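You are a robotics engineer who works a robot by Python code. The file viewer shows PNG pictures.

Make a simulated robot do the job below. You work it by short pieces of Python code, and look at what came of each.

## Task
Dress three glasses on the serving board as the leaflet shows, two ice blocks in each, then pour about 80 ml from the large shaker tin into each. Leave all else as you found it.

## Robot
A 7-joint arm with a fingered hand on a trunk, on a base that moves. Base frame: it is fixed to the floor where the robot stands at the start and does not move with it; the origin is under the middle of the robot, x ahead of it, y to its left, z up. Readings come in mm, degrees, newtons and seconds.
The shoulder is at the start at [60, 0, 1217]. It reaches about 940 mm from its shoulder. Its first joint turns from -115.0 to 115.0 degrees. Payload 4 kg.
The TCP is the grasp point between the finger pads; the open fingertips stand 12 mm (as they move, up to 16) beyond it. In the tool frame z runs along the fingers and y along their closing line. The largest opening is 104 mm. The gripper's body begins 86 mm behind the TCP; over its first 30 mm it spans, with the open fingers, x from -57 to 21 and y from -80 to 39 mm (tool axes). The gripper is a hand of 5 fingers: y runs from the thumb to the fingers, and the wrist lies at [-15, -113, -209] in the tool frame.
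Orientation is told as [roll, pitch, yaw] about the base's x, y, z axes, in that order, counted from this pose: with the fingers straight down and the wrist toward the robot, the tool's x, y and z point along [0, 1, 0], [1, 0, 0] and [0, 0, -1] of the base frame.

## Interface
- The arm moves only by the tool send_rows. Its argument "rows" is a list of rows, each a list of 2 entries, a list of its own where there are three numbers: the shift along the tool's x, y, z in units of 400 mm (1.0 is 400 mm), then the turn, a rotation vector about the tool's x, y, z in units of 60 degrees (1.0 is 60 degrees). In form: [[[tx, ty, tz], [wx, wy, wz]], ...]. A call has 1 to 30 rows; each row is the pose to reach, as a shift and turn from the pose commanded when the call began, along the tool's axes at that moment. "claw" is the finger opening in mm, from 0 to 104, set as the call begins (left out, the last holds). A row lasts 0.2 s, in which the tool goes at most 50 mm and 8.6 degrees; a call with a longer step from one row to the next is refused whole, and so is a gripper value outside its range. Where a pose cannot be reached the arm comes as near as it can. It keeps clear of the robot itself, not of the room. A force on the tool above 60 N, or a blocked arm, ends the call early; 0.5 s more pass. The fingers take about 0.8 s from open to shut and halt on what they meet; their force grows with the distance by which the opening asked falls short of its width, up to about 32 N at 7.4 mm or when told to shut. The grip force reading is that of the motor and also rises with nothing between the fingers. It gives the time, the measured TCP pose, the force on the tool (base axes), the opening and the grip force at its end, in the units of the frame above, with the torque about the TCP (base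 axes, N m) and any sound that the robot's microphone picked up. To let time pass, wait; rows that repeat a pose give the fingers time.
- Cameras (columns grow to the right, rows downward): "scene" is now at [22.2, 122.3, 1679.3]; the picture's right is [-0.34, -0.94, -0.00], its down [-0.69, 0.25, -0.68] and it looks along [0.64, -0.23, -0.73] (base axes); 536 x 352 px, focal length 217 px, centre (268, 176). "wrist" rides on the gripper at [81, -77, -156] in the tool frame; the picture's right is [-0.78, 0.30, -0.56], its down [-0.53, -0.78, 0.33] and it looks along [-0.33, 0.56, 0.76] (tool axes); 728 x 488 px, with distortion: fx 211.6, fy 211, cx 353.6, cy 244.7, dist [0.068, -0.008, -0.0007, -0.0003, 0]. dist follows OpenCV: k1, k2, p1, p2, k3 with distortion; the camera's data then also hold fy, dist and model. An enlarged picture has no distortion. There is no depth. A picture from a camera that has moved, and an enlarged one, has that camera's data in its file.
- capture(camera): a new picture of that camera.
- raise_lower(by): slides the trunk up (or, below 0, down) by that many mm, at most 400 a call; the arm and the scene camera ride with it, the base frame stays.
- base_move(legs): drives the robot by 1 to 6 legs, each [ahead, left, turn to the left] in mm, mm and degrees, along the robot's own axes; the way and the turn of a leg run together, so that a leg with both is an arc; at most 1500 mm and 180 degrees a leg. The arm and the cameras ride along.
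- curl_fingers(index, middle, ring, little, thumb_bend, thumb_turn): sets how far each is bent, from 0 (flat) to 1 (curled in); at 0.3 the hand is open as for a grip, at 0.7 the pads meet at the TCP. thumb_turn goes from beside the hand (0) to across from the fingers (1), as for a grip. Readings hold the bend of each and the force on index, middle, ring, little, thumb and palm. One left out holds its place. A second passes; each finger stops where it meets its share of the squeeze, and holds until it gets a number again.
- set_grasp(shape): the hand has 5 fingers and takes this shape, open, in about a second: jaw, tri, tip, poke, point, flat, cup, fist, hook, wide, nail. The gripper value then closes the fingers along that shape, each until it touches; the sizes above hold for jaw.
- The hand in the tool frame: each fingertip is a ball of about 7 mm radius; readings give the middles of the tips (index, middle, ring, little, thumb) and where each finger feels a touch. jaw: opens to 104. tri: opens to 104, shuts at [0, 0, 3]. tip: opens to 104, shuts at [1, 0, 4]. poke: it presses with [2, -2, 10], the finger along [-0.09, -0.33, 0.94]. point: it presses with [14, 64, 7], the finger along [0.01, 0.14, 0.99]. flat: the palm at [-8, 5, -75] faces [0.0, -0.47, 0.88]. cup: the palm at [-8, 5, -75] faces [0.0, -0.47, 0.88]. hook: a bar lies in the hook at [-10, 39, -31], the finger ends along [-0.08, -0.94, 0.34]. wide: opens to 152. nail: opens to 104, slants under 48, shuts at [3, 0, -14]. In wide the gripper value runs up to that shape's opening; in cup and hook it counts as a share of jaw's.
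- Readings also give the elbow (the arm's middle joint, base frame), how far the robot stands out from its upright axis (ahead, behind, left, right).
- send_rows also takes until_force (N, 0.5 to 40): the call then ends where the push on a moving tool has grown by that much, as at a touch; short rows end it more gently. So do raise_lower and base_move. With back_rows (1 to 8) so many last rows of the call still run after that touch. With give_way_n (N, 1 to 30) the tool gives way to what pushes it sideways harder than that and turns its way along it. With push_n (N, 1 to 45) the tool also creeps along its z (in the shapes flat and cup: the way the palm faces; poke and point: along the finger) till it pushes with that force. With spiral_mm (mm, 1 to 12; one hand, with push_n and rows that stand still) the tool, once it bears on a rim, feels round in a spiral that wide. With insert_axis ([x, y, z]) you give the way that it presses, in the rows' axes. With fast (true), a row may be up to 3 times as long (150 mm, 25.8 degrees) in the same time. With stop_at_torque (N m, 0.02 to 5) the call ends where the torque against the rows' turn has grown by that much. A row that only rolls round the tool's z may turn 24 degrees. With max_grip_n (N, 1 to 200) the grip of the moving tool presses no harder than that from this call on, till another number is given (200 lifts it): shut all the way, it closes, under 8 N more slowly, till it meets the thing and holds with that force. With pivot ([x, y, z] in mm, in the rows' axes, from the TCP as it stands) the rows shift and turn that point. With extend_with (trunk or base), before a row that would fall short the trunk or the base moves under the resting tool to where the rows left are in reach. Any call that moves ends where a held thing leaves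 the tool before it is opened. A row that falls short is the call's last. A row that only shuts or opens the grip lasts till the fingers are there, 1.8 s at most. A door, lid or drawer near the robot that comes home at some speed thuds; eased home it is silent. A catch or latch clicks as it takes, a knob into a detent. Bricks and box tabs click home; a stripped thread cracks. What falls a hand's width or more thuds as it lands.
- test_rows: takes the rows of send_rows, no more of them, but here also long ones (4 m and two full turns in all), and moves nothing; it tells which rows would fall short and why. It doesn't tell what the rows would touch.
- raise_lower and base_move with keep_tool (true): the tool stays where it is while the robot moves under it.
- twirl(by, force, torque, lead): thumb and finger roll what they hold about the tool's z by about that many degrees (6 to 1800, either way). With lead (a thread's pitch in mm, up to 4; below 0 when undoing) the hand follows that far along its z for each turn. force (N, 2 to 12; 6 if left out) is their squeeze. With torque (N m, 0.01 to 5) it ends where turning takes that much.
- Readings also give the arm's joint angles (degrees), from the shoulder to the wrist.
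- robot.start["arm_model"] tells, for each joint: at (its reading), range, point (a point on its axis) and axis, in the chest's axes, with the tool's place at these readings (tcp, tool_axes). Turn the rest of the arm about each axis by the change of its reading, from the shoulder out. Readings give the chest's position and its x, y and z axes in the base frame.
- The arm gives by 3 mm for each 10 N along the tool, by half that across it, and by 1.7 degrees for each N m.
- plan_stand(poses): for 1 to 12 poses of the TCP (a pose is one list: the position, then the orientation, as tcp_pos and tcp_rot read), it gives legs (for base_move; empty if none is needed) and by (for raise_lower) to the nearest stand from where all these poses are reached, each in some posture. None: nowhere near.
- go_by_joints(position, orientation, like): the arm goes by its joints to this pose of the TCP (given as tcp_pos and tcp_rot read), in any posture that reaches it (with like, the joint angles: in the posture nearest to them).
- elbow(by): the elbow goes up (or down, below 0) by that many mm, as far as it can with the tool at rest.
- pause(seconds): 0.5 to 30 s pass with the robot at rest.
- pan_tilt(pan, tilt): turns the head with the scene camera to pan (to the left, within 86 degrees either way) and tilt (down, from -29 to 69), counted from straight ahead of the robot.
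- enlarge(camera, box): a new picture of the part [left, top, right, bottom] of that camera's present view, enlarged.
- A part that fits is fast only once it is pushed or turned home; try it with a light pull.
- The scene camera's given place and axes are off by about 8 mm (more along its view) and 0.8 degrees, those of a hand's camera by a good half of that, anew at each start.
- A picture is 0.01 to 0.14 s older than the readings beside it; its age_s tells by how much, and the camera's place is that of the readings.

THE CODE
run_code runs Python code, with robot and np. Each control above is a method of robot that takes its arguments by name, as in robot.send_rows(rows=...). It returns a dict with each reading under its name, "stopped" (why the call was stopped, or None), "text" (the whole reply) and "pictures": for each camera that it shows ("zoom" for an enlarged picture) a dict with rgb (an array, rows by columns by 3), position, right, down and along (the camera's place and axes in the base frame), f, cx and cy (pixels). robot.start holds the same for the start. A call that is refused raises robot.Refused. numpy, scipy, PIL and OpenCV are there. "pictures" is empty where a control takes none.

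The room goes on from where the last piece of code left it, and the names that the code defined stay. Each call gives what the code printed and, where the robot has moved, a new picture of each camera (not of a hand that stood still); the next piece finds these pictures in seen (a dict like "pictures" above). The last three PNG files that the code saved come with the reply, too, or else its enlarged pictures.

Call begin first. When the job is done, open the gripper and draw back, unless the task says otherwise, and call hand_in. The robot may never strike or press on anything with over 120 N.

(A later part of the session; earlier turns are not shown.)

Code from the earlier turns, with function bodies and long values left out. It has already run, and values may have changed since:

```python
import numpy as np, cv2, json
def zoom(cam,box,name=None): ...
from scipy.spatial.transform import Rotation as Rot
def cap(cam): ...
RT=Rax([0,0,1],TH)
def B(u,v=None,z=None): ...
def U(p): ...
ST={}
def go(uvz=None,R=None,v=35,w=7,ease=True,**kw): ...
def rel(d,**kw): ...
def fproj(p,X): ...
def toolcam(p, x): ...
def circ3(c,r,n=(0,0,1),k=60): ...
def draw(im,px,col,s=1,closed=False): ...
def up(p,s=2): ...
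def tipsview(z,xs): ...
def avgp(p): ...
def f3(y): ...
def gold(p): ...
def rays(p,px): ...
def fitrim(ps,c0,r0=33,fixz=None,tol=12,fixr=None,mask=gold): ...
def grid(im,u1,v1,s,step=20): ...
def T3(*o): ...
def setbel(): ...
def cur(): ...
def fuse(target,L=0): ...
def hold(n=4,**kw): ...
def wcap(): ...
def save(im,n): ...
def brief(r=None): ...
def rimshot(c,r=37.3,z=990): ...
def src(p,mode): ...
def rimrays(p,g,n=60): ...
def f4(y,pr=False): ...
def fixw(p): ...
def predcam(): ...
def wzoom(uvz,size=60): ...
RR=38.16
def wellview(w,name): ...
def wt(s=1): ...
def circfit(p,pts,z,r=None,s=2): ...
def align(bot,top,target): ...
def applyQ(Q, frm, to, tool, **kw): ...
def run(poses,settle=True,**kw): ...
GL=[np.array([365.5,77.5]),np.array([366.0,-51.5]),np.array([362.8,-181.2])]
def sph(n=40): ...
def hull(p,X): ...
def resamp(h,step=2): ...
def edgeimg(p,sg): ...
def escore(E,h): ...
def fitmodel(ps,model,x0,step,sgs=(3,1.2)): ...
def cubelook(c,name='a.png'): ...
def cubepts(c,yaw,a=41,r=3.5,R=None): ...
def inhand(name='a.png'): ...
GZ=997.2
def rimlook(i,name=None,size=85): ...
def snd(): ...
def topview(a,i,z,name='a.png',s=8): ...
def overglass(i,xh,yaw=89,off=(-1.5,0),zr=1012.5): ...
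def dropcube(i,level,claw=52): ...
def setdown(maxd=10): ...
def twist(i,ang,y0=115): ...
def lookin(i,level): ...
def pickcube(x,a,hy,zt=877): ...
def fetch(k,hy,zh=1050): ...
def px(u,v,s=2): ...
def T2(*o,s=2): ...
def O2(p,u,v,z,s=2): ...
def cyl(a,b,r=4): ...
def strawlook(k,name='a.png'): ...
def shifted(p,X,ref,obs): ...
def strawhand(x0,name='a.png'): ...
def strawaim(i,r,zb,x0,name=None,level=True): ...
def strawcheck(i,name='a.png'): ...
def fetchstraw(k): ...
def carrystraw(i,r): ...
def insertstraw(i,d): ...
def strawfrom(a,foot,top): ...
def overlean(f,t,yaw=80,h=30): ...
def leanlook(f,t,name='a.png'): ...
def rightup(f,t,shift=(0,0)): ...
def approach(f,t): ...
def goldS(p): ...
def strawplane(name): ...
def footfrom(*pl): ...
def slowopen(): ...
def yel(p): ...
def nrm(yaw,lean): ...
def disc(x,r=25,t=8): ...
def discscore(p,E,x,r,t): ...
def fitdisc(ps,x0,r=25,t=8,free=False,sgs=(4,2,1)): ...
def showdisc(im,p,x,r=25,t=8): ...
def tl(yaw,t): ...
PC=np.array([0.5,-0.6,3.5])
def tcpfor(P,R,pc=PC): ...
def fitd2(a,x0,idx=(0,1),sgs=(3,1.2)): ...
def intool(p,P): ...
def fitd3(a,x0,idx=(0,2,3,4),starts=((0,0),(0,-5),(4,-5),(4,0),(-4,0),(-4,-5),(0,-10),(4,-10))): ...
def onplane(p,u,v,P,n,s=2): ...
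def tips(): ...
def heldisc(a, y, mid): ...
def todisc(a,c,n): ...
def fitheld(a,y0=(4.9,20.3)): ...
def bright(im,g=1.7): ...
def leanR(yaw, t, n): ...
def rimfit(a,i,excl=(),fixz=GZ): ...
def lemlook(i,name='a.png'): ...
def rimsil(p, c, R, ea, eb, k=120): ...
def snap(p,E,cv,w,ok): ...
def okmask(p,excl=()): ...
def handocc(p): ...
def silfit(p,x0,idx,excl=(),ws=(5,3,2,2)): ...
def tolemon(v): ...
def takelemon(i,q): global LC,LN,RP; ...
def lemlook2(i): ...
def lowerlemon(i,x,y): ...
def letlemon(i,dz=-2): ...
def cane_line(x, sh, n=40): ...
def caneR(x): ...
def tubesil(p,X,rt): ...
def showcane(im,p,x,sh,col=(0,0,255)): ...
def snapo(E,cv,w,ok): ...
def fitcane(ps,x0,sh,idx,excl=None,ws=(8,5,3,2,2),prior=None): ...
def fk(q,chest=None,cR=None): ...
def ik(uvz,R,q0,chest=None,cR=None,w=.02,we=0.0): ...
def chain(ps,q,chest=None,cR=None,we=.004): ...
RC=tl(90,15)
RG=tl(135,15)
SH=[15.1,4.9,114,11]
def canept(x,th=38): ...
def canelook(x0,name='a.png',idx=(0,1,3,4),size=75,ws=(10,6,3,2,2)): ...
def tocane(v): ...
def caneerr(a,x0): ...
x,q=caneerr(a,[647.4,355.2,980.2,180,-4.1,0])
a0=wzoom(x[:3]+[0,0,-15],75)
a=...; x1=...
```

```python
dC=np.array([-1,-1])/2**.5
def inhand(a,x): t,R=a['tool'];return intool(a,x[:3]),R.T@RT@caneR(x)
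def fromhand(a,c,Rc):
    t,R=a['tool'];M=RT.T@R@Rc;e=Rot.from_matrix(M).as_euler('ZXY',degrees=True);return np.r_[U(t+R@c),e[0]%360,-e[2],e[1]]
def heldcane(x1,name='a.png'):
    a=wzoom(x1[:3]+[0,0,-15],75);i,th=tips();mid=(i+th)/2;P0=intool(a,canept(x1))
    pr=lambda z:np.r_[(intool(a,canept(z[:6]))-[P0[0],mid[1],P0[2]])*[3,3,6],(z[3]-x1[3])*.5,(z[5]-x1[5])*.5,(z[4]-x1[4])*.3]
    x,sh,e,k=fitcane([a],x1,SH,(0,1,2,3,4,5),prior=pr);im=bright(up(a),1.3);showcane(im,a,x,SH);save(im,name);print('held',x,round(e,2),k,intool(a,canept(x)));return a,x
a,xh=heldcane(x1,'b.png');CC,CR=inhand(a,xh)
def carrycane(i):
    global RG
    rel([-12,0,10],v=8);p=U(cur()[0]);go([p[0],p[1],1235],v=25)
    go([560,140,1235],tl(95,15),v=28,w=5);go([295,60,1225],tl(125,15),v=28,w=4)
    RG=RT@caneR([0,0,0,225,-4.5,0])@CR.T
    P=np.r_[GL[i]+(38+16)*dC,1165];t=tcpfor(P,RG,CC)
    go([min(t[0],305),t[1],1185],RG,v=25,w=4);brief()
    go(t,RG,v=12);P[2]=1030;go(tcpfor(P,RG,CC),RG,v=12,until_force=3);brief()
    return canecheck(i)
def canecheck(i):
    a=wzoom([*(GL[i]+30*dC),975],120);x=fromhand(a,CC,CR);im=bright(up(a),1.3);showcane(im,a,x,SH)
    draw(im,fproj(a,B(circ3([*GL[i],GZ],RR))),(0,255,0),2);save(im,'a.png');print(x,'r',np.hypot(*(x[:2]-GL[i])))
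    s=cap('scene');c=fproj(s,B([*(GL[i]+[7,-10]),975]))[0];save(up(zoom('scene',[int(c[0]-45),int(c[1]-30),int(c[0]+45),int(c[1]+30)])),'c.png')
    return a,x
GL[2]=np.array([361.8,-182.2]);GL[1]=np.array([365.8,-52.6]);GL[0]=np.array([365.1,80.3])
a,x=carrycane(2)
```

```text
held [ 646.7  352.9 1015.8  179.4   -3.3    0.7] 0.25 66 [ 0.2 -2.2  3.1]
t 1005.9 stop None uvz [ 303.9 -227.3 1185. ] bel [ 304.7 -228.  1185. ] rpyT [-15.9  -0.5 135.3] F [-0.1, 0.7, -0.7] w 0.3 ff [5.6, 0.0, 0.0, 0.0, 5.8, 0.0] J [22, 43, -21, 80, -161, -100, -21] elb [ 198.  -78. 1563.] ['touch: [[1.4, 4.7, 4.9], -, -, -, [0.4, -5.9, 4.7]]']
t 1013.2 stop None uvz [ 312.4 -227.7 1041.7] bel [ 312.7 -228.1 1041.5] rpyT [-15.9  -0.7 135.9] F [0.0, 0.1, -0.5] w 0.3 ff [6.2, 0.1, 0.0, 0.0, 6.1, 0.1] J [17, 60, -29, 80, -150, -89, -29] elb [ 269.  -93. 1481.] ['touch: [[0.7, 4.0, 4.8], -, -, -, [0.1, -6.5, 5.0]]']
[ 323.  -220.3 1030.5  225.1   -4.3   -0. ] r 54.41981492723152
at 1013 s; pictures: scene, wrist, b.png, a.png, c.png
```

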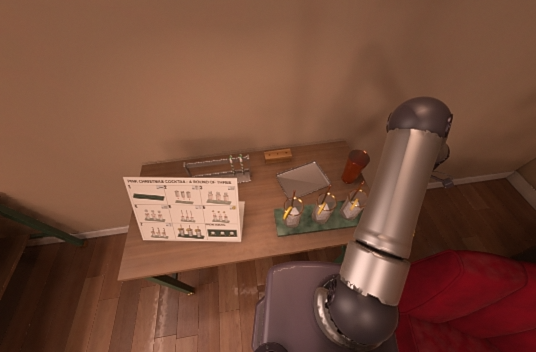

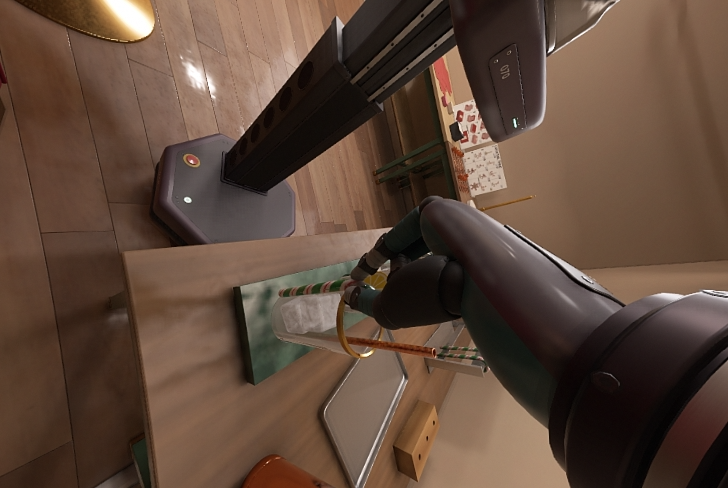

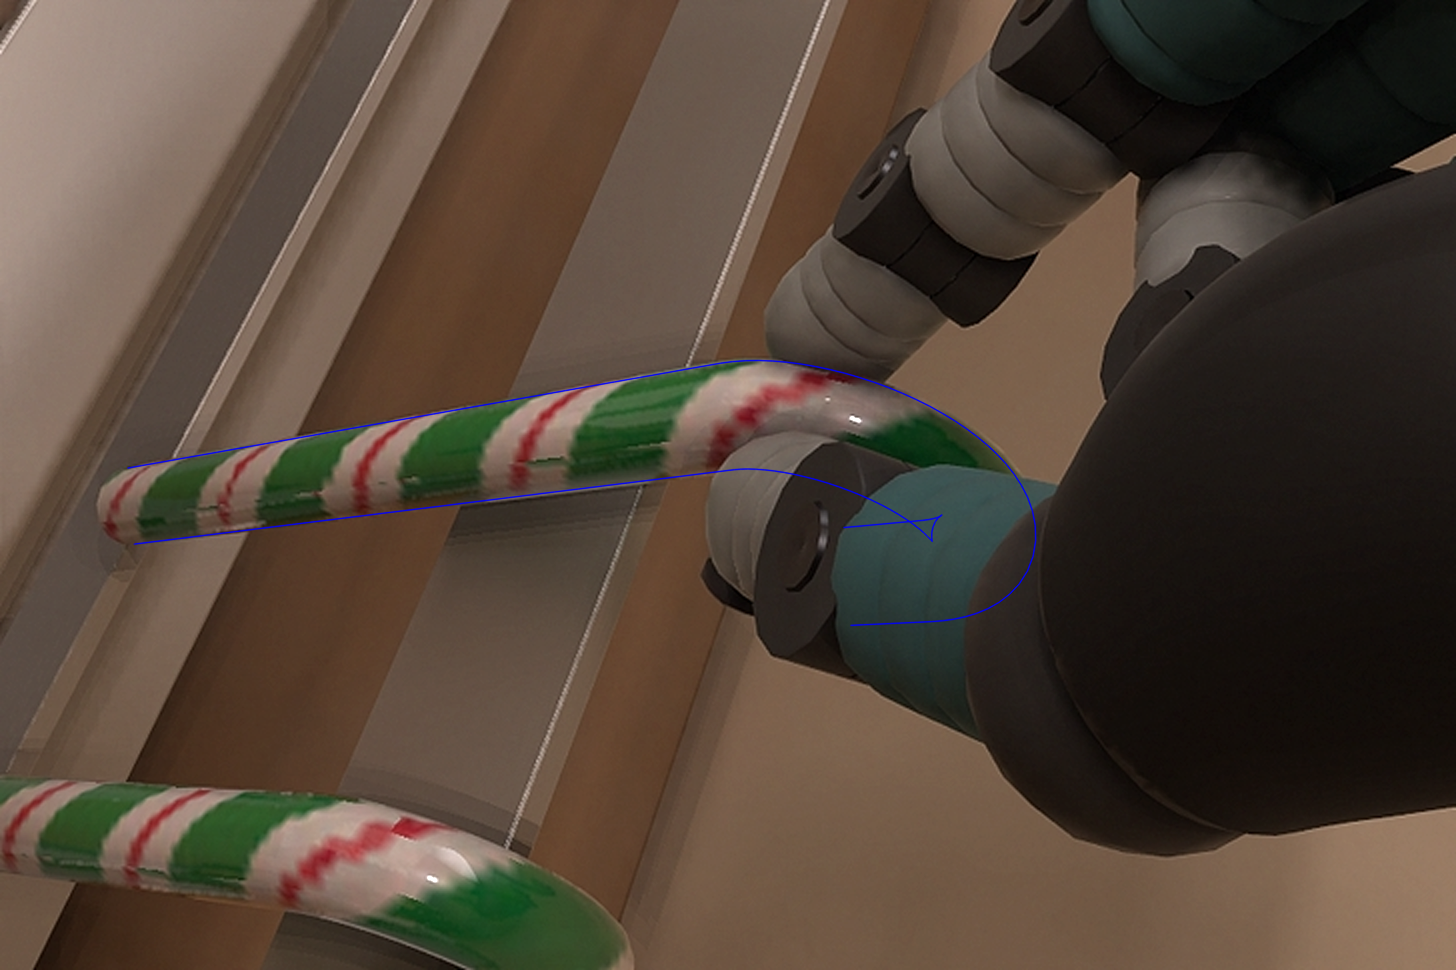

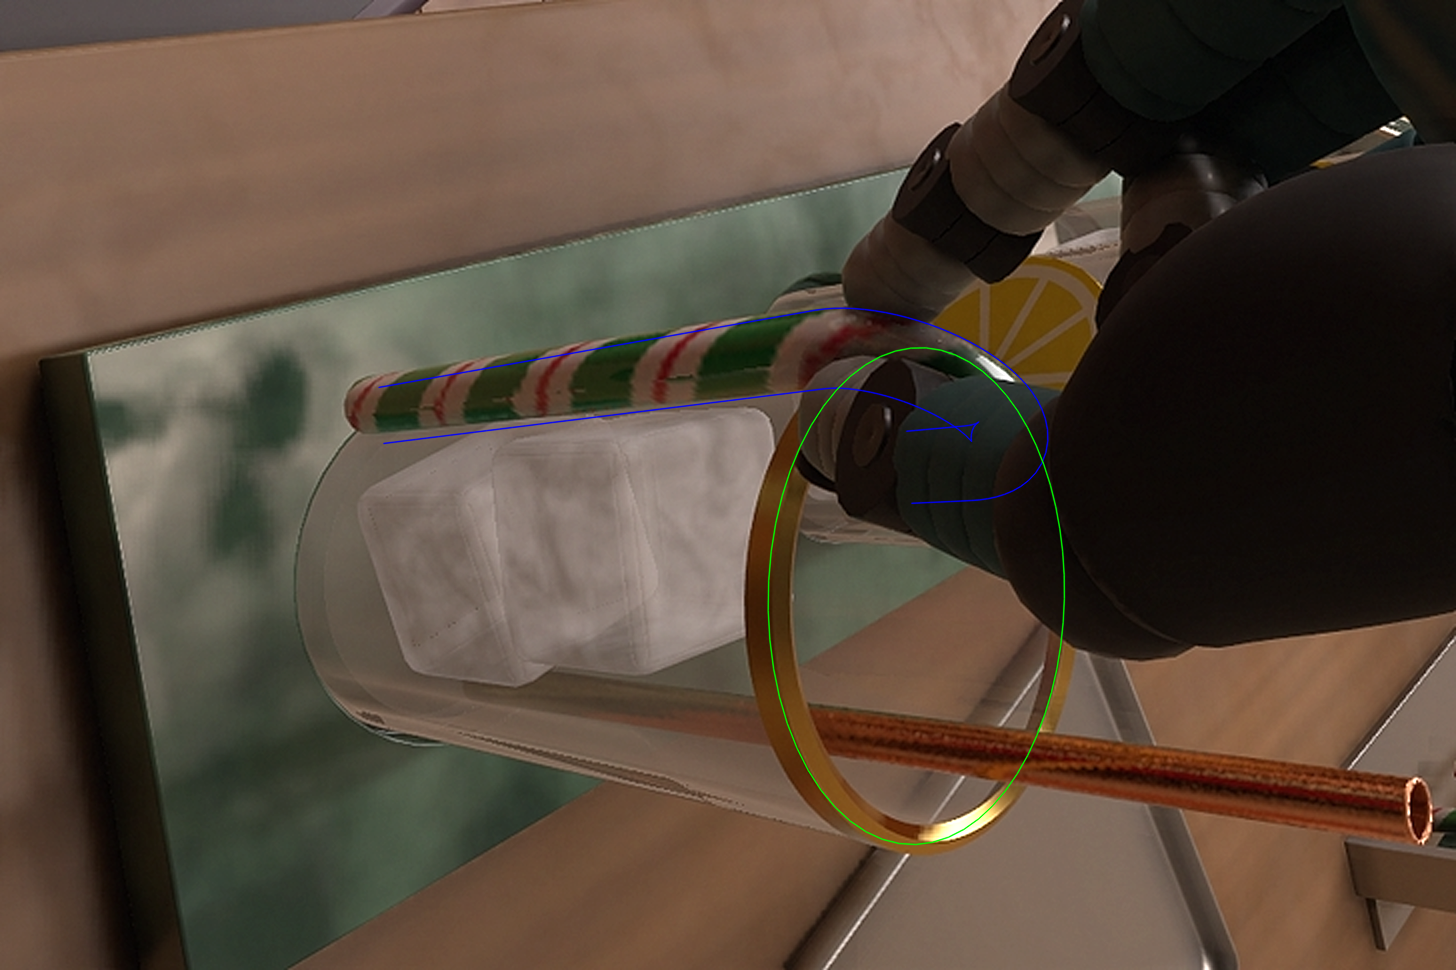

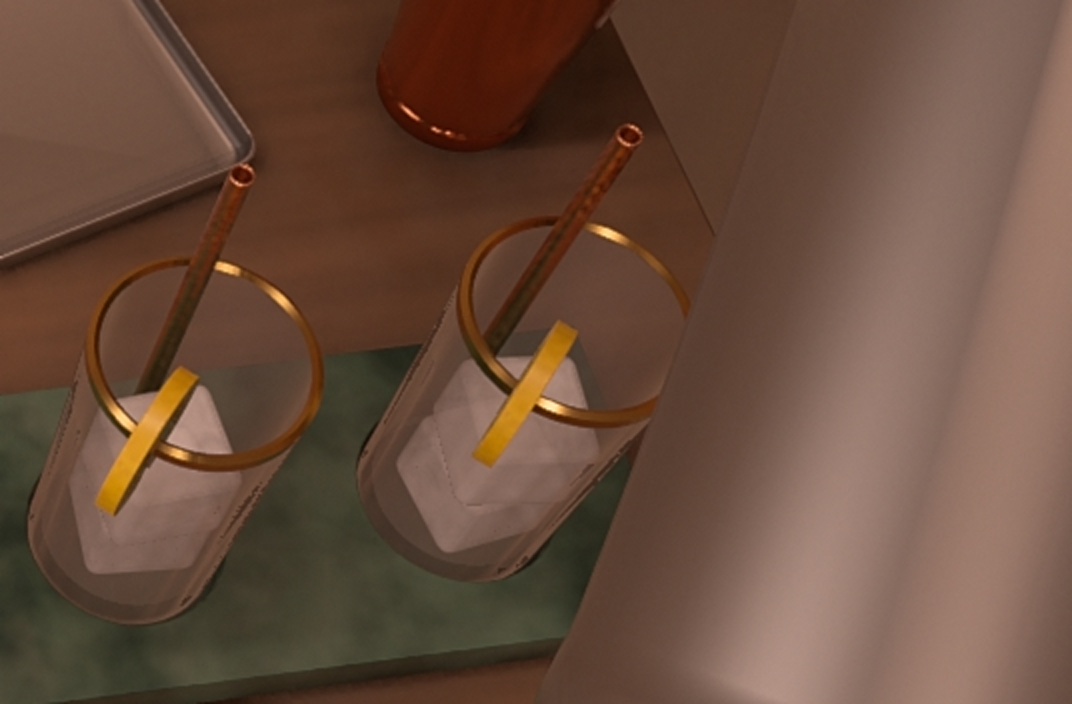

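```python
def hangcane(i):
    global CC,CR
    a,xh=heldcane(fromhand(wcap(),CC,CR),'b.png');CC,CR=inhand(a,xh)
    g=rimfit(wzoom([*GL[i],GZ],85),i,[]);print('rim',g)
    R=cur()[1];sw=xh[4]
    # take up part of the swing so that the foot ends near the glass
    R=RT@caneR([0,0,0,225,max(-4.5,sw-4),0])@CR.T
    P=np.r_[GL[i]+38.3*dC,1018];go(tcpfor(P,R,CC),R,v=4,w=1,until_force=2);brief()
    P[2]=995;r=go(tcpfor(P,R,CC),R,v=3,until_force=2);brief()
    if not r['stopped']: r=rel([0,0,-5],v=1,until_force=1.5,ease=False);brief()
    print(wt(1));return canecheck(i)
a,x=hangcane(2)
```

```text
held [ 323.  -220.  1030.8  225.5   -5.5   -1.8] 0.2 67 [ 0.1 -2.2  3.1]
rim [ 361.2 -181.6  997.2   38.2]
t 1015.1 stop None uvz [ 323.1 -217.8 1030.7] bel [ 323.6 -217.2 1029.6] rpyT [-14.7   1.1 135.3] F [-0.4, -0.5, -0.2] w 0.3 ff [6.3, 0.1, 0.0, 0.1, 6.1, 0.1] J [14, 61, -28, 81, -148, -85, -28] elb [ 277.  -85. 1479.] ['touch: [[0.9, 3.6, 5.2], -, -, -, [-0.2, -5.7, 4.8]]']
t 1017.9 stop None uvz [ 323.  -217.1 1006.7] bel [ 323.6 -217.1 1006.4] rpyT [-14.7   1.1 135.3] F [-0.1, 0.2, -0.6] w 0.3 ff [5.9, 0.0, 0.1, 0.0, 6.0, 0.1] J [15, 64, -28, 80, -147, -83, -28] elb [ 281.  -89. 1464.] ['touch: [[-0.6, 4.0, 5.9], -, -, -, [-0.4, -5.2, 5.0]]']
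STOPPED stopped in row 6: the force on the tool changed by as much as was asked; the commanded pos
t 1019.8 stop stopped in row 6: the force on the tool changed by as much as was asked; the commanded pose now lies on the row's line, as far along as the tool got uvz [ 322.4 -216.1 1003.4] bel [ 322.4 -216.1 1003.4] rpyT [-14.7   1.1 135.3] F [-1.1, -0.5, 0.1] w 0.3 ff [6.0, 0.0, 0.0, 0.0, 6.1, 0.1] J [15, 64, -28, 80, -147, -83, -28] elb [ 285.  -91. 1461.] ['touch: [[-0.3, 4.2, 5.4], -, -, -, [-1.1, -5.1, 6.4]]']
[0.1 0.1 0.3]
[ 333.6 -208.9  991.8  225.    -4.3   -0. ] r 38.82757664703996
at 1021 s; pictures: scene, wrist, b.png, a.png, c.png
```

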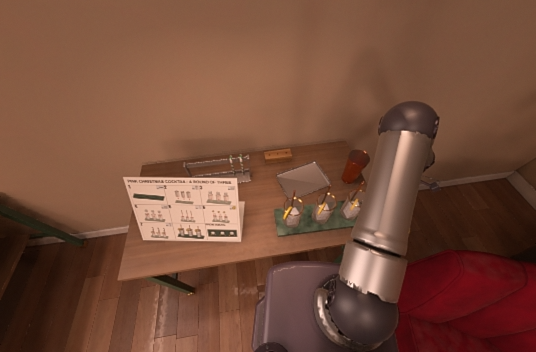

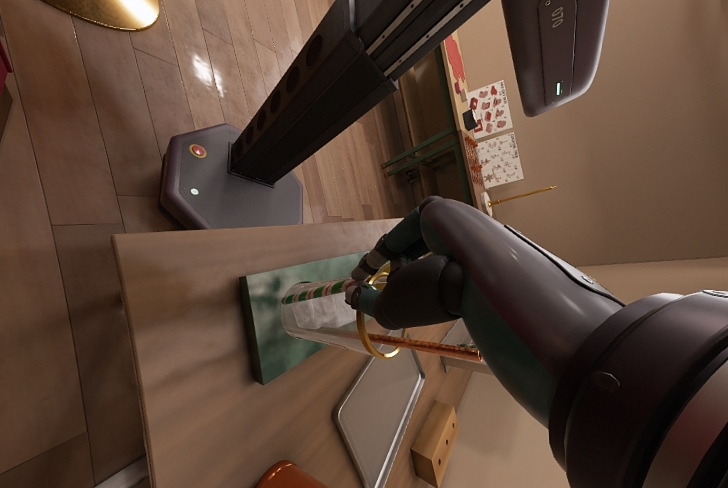

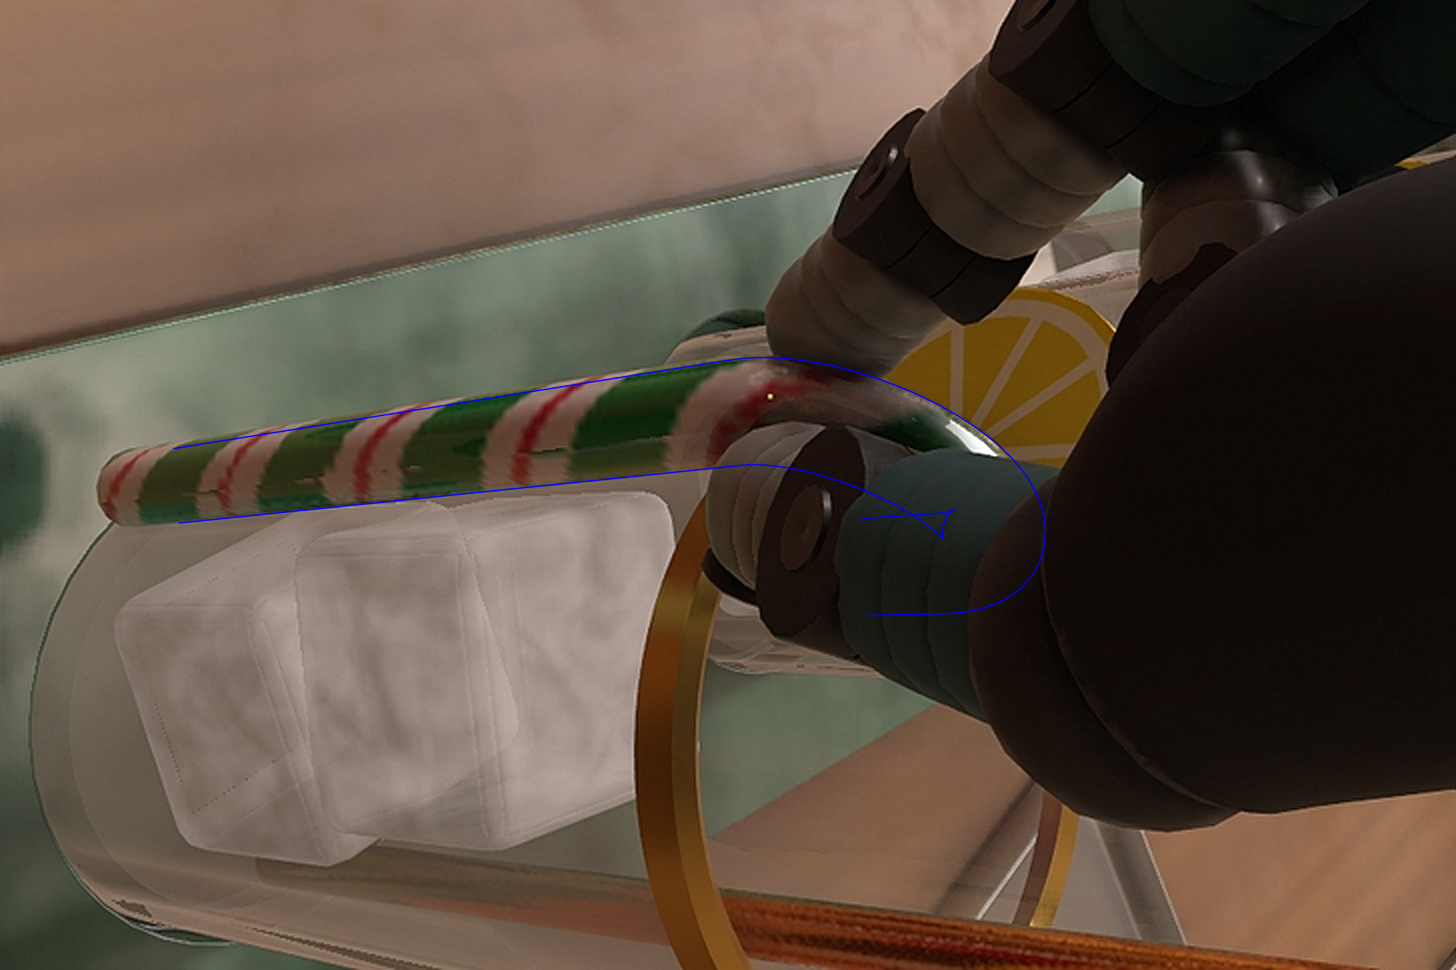

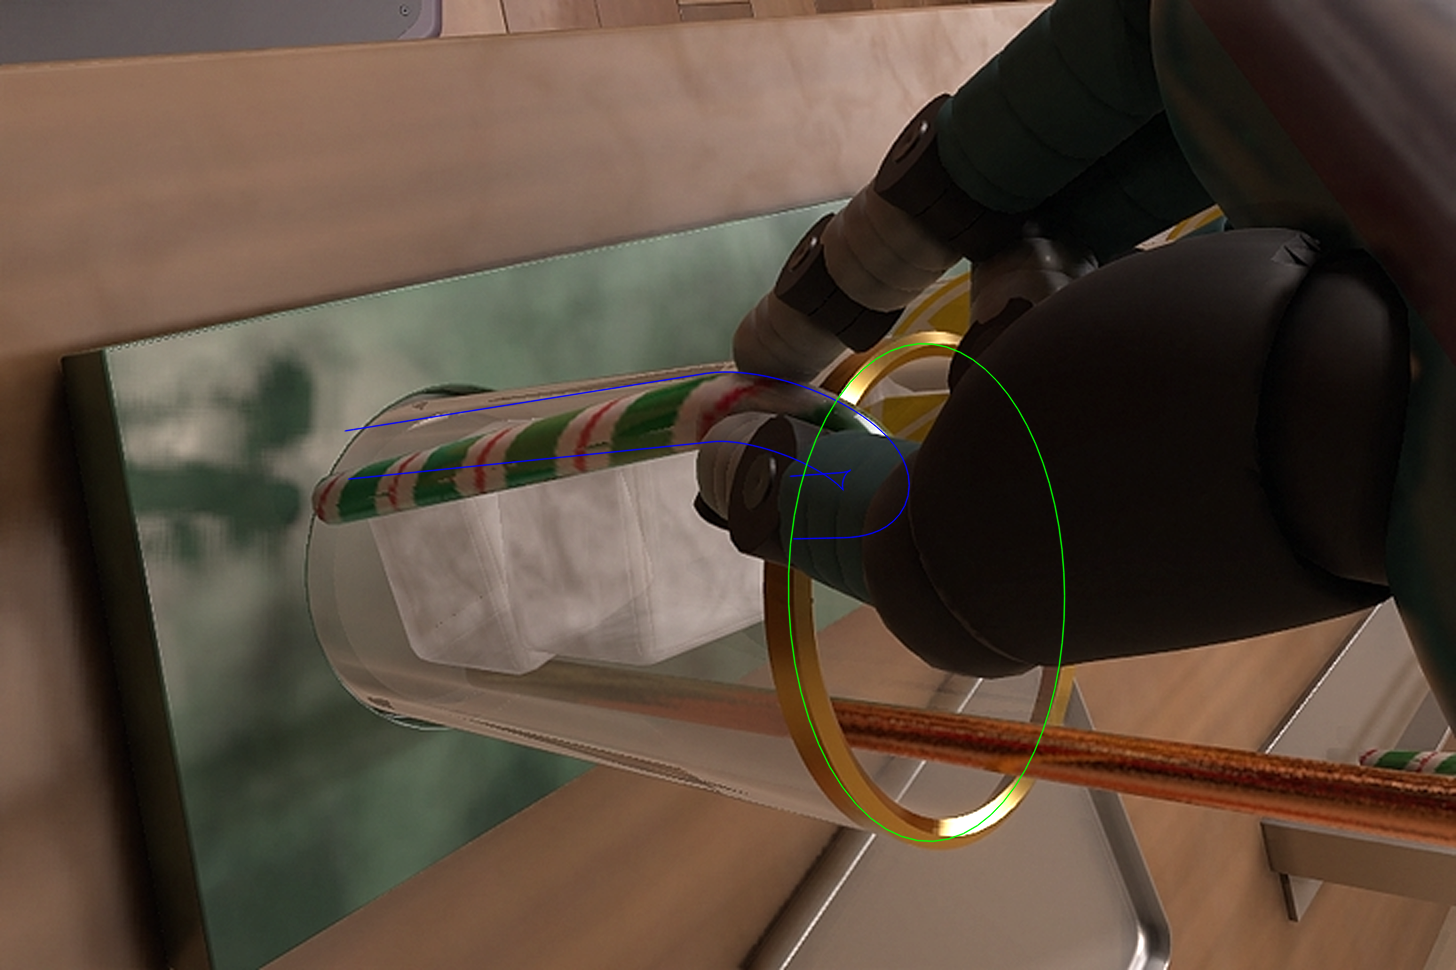

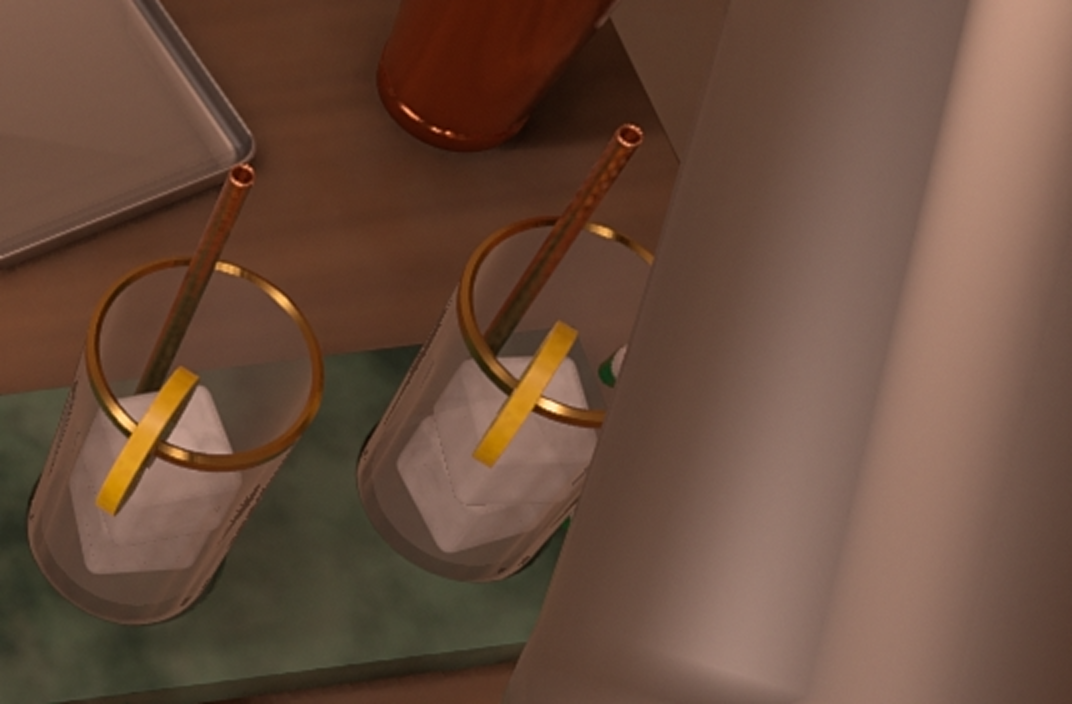

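```python
def letcane(i):
    hold(4,max_grip_n=1.5);print(ST['finger forces'],ST['gripper_width'])
    hold(8,claw=12);print(ST['finger forces'],ST['gripper_width'])
    hold(6,claw=17);hold(5,claw=27);hold(5);brief()
    a=wzoom([*(GL[i]+30*dC),965],110);im=bright(up(a),1.3);showcane(im,a,[*(GL[i]+38*dC),990,225,-6.5,0],SH);save(im,'a.png');return a
a=letcane(2)
```

```text
[3.0, 0.0, 0.0, 0.0, 3.1, 0.1] 0.3
[0.0, 0.1, 0.0, 0.0, 0.1, 0.0] 12.6
t 1028.9 stop None uvz [ 322.3 -216.2 1003.4] bel [ 322.4 -216.1 1003.4] rpyT [-14.7   1.1 135.3] F [0.0, 0.2, 0.4] w 26.3 ff [0.1, 0.1, 0.0, 0.1, 0.1, 0.1] J [15, 64, -28, 80, -147, -83, -28] elb [ 285.  -91. 1461.] []
at 1029 s; pictures: scene, wrist, a.png
```

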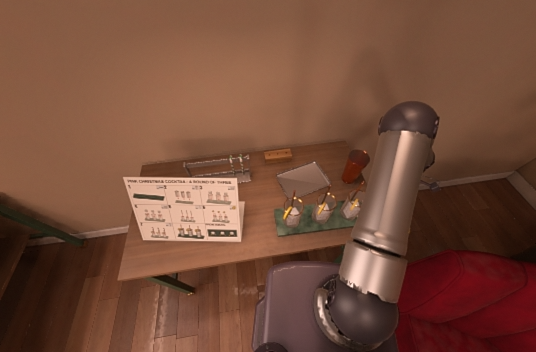

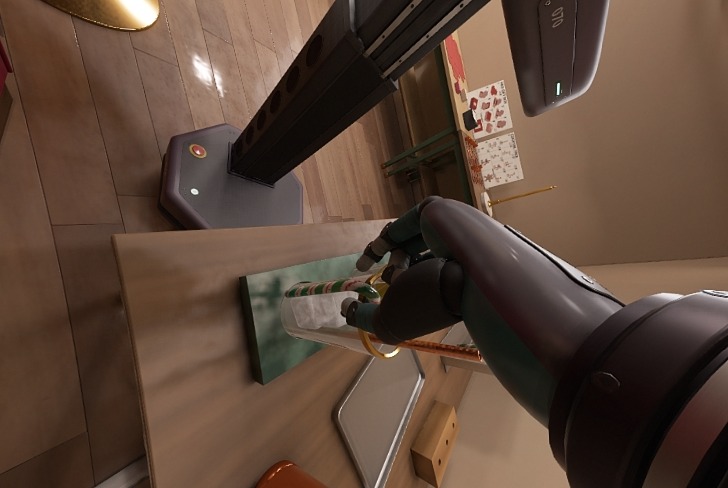

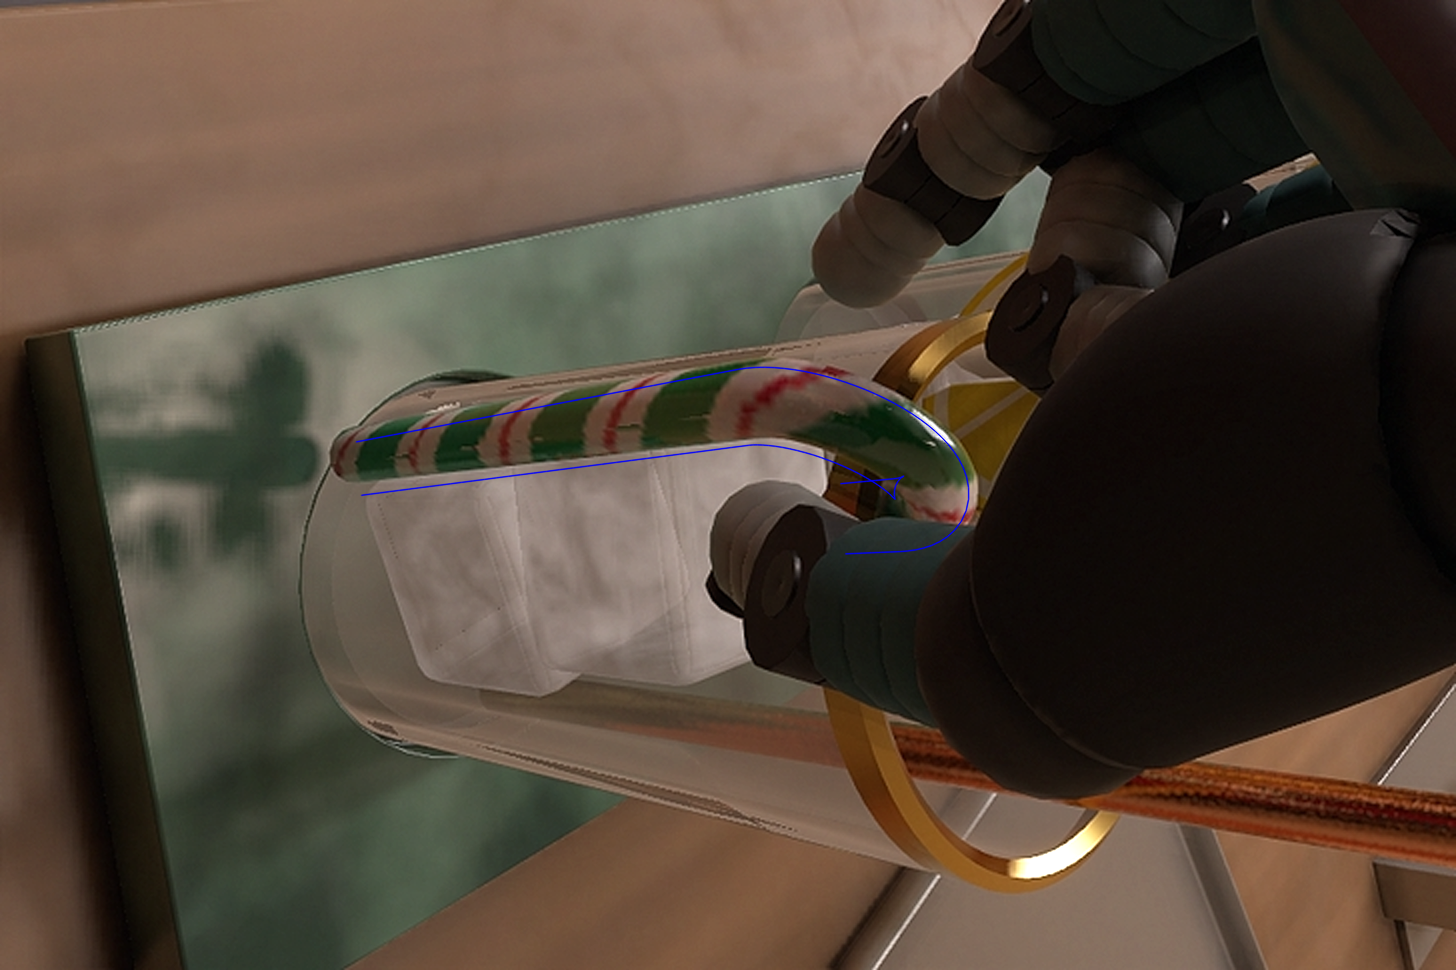

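```python
def leavecane(i):
    rel([-6,-6,25],v=5);rel([-5,-5,90],v=15)
    a=wzoom([*GL[i],985],140);x,sh,e,k=fitcane([a],[*(GL[i]+38*dC),991,225,-6,0],SH,(0,1,3,4,5));print('hung',x,e,k)
    im=bright(up(a),1.3);showcane(im,a,x,SH);save(im,'c.png')
    p=U(cur()[0]);go([300,p[1],1175],v=25);go([300,40,1190],tl(120,15),v=35,w=5)
leavecane(2)
a,x,q=tocane(310.4)
x,q=caneerr(a,[647.6,310.3,980.2,180,-4.1,0])
```

```text
hung [ 335.7 -207.6  991.   222.2   -4.3    0.2] 0.1880278979078023 151
t 1051.6 stop None uvz [ 637.4  309.2 1031.9] bel [ 635.6  310.1 1030.5] rpyT [-15.    0.1  90. ] F [0.4, -0.7, 0.3] w 23.3 ff [0.0, 0.0, 0.1, 0.0, 0.0, 0.1] J [-36, 68, -18, 60, -109, -50, 56] elb [ 309.  182. 1440.] []
cane [647.9 310.8 980.2 179.8  -4.3   0. ] 0.35 128 pinch pt [12.9  1.5 40.3] tool [ 637.4  309.4 1030.8] bel [ 635.6  310.1 1030.5]
[635.4 310.6 988.6]
t 1054.5 stop None uvz [634.1 310.  992.3] bel [634.8 310.9 992.2] rpyT [-15.    0.1  90. ] F [0.3, 0.6, -0.2] w 23.3 ff [0.0, 0.1, 0.0, 0.1, 0.0, 0.0] J [-35, 72, -17, 59, -107, -48, 53] elb [ 318.  182. 1418.] []
cane [645.4 310.5 980.2 187.1  -5.2   0. ] 0.24 90 pinch pt [ 2.5 -1.   3.3] tool [634.3 309.9 992.3] bel [634.8 310.9 992.2]
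cane [647.5 309.9 980.2 180.   -4.1   0. ] 0.31 88 pinch pt [0.4 0.  3.7] tips mid [ 0.5 -0.2  4. ] radial err -0.22
at 1054 s; pictures: scene, wrist, c.png, b.png, a.png
```

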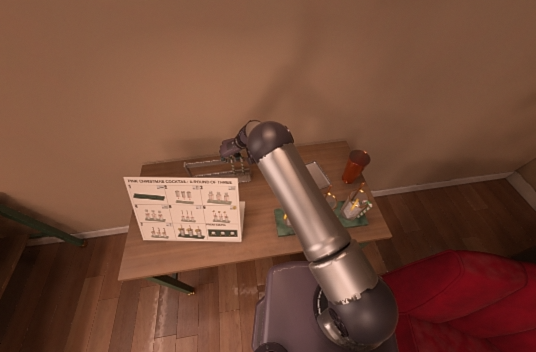

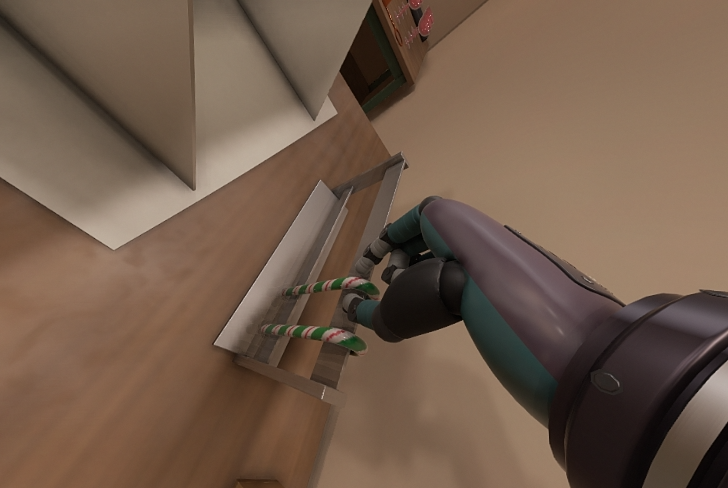

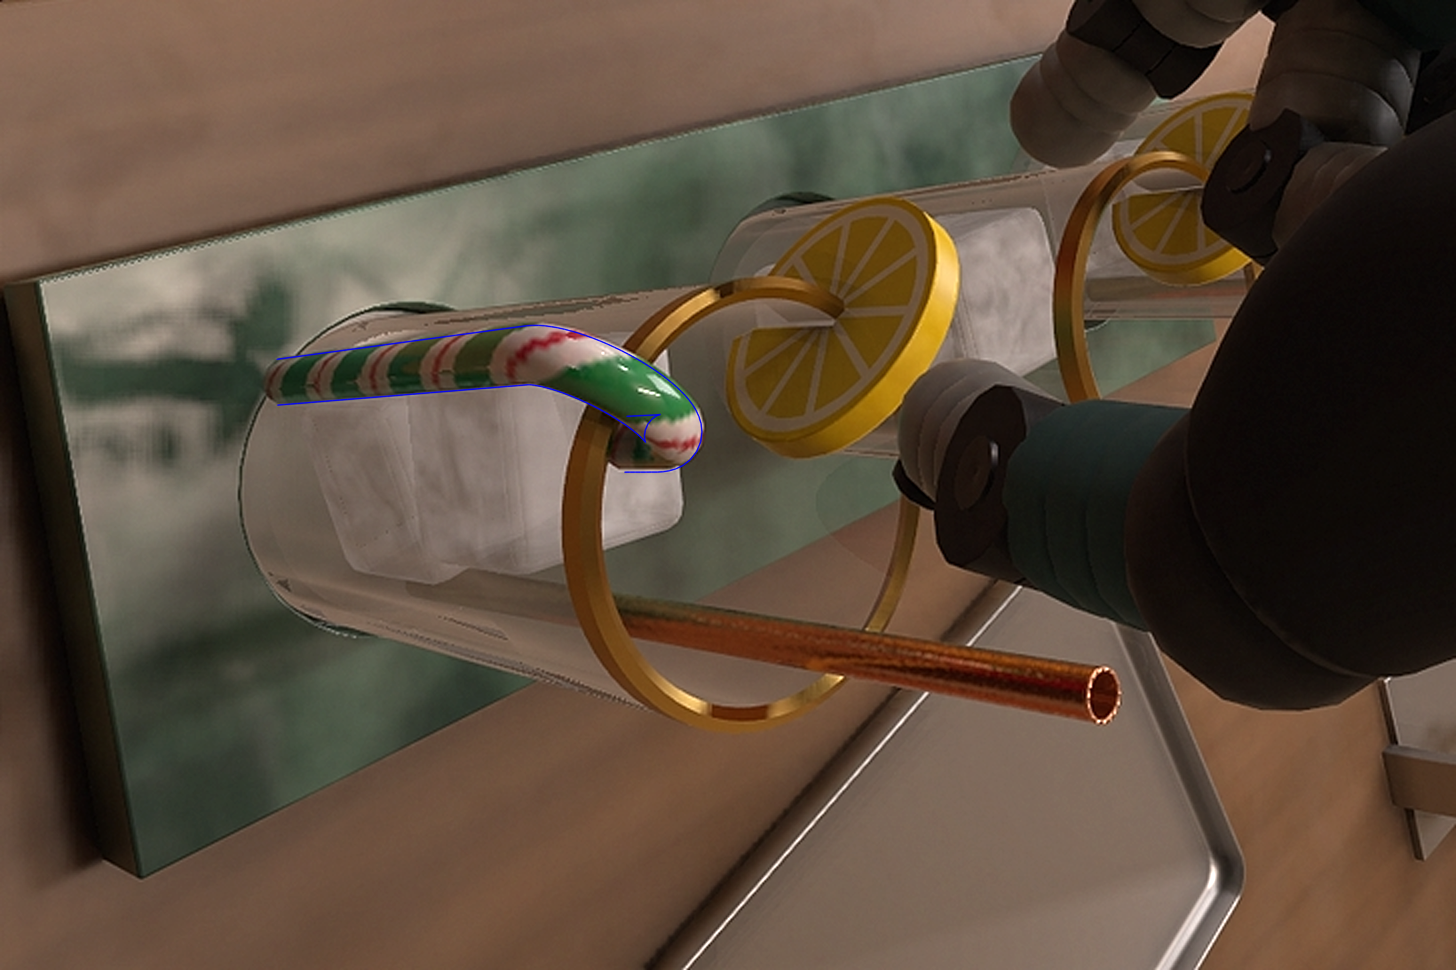

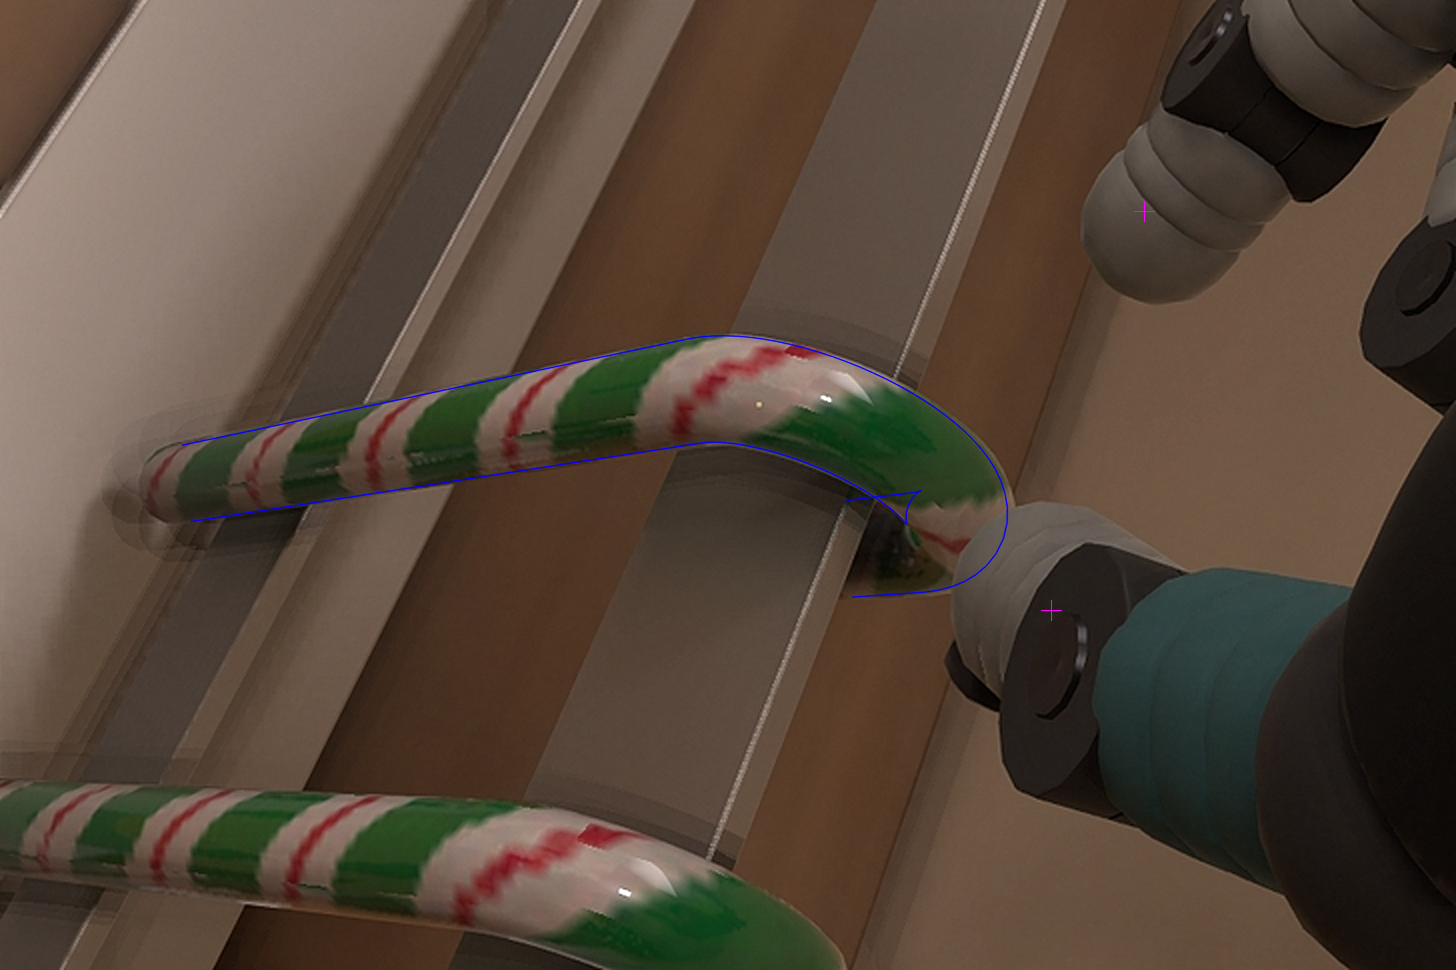

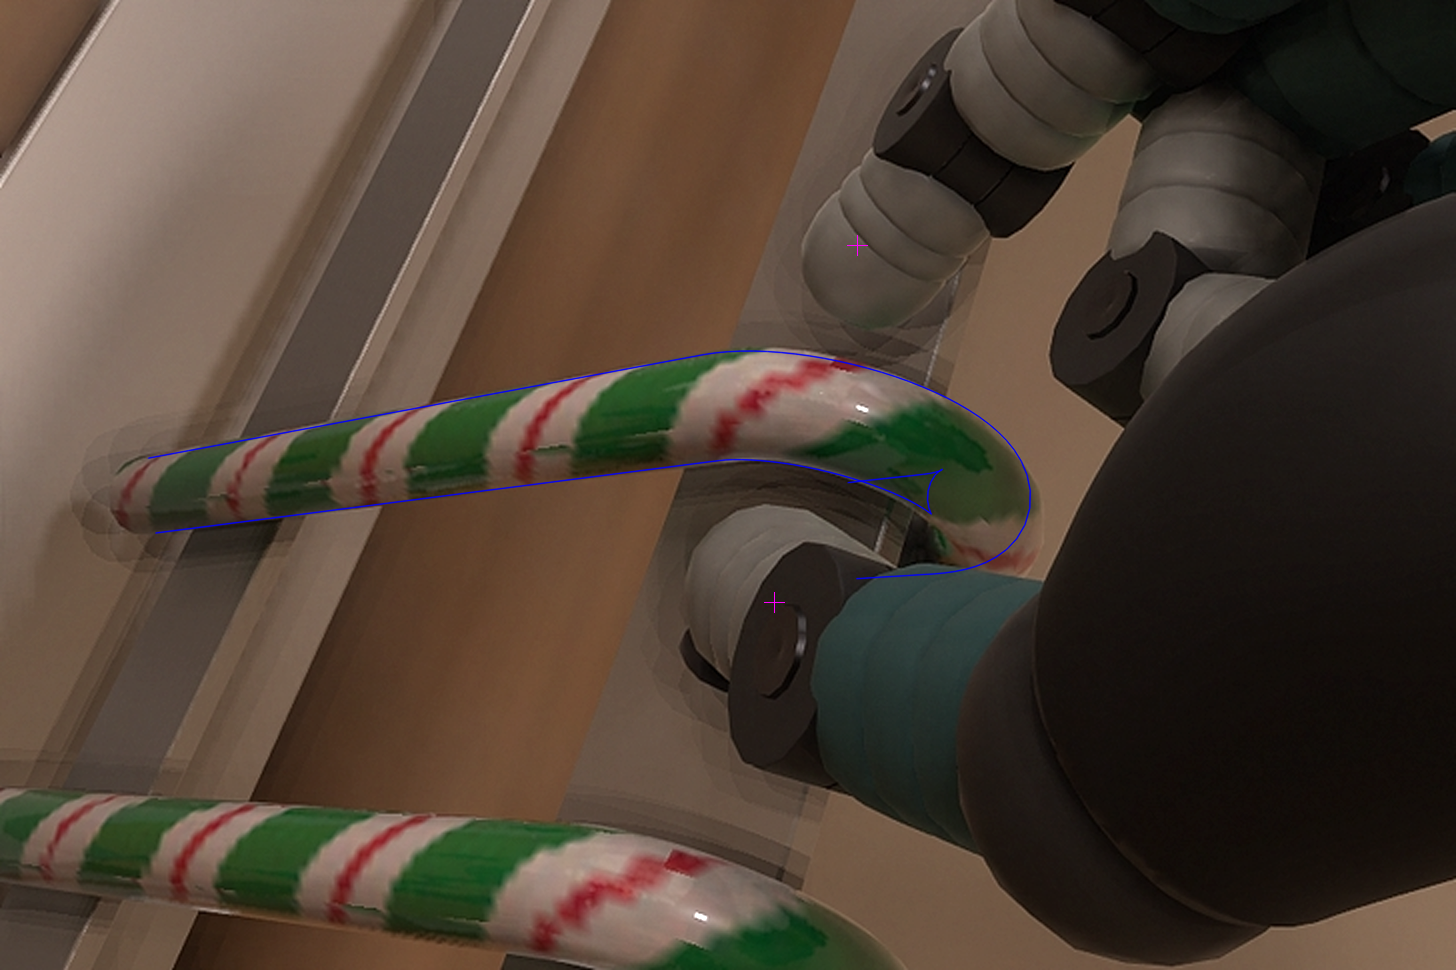

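```python
def takecane(i,x):
    global CC,CR
    hold(8,claw=0,max_grip_n=5);brief()
    if ST['finger forces'][0]<3: print('no hold');return
    rel([0,0,36],v=4);brief()
    if ST['finger forces'][0]<3: print('lost');return
    x1=x.copy();x1[2]+=36;a,xh=heldcane(x1,'b.png');CC,CR=inhand(a,xh)
    if abs(xh[4]+4)>5 or abs(xh[5])>4: print('turned');return
    return carrycane(i)
out=takecane(1,x)
```

```text
t 1056.8 stop None uvz [634.2 310.1 992.4] bel [634.8 310.9 992.2] rpyT [-15.    0.1  90. ] F [-0.8, 0.5, -0.9] w 8.0 ff [4.2, 0.0, 0.1, 0.1, 4.1, 0.1] J [-35, 72, -17, 59, -107, -48, 53] elb [ 318.  182. 1418.] ['touch: [[1.7, 4.4, 3.3], -, -, -, [0.3, -6.5, 3.6]]']
t 1060.5 stop None uvz [ 634.5  310.5 1028.9] bel [ 634.7  310.9 1028.3] rpyT [-15.    0.1  90. ] F [0.0, 0.8, 0.4] w 7.9 ff [4.1, 0.1, 0.1, 0.1, 4.1, 0.0] J [-36, 68, -18, 61, -109, -50, 55] elb [ 307.  185. 1439.] ['touch: [[0.8, 4.2, 4.0], -, -, -, [-0.5, -6.5, 3.0]]']
held [ 647.3  309.4 1015.9  181.3   -2.8    1.3] 0.23 68 [ 1.1 -1.3  3.8]
t 1075.2 stop None uvz [ 307.2  -99.8 1182. ] bel [ 305.6  -99.1 1184.2] rpyT [-16.7  -1.3 133.7] F [0.3, 0.4, -0.8] w 5.3 ff [3.6, 0.0, 0.0, 0.0, 3.6, 0.0] J [0, 34, -33, 100, -150, -94, -18] elb [ 201.   17. 1596.] ['touch: [[0.9, 5.2, 4.9], -, -, -, [1.1, -5.2, 3.0]]']
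t 1083.0 stop None uvz [ 318.5  -99.9 1040.7] bel [ 318.   -99.1 1042. ] rpyT [-16.7  -1.3 133.7] F [0.4, 0.2, -0.9] w 8.3 ff [4.2, 0.0, 0.0, 0.0, 4.2, 0.0] J [3, 53, -28, 99, -142, -79, -25] elb [ 276.  -19. 1517.] ['touch: [[1.1, 4.7, 3.8], -, -, -, [0.1, -4.8, 3.0]]']
[ 328.5  -91.3 1028.3  224.9   -4.5   -0. ] r 53.70654837062806
at 1083 s; pictures: scene, wrist, b.png, a.png, c.png
```

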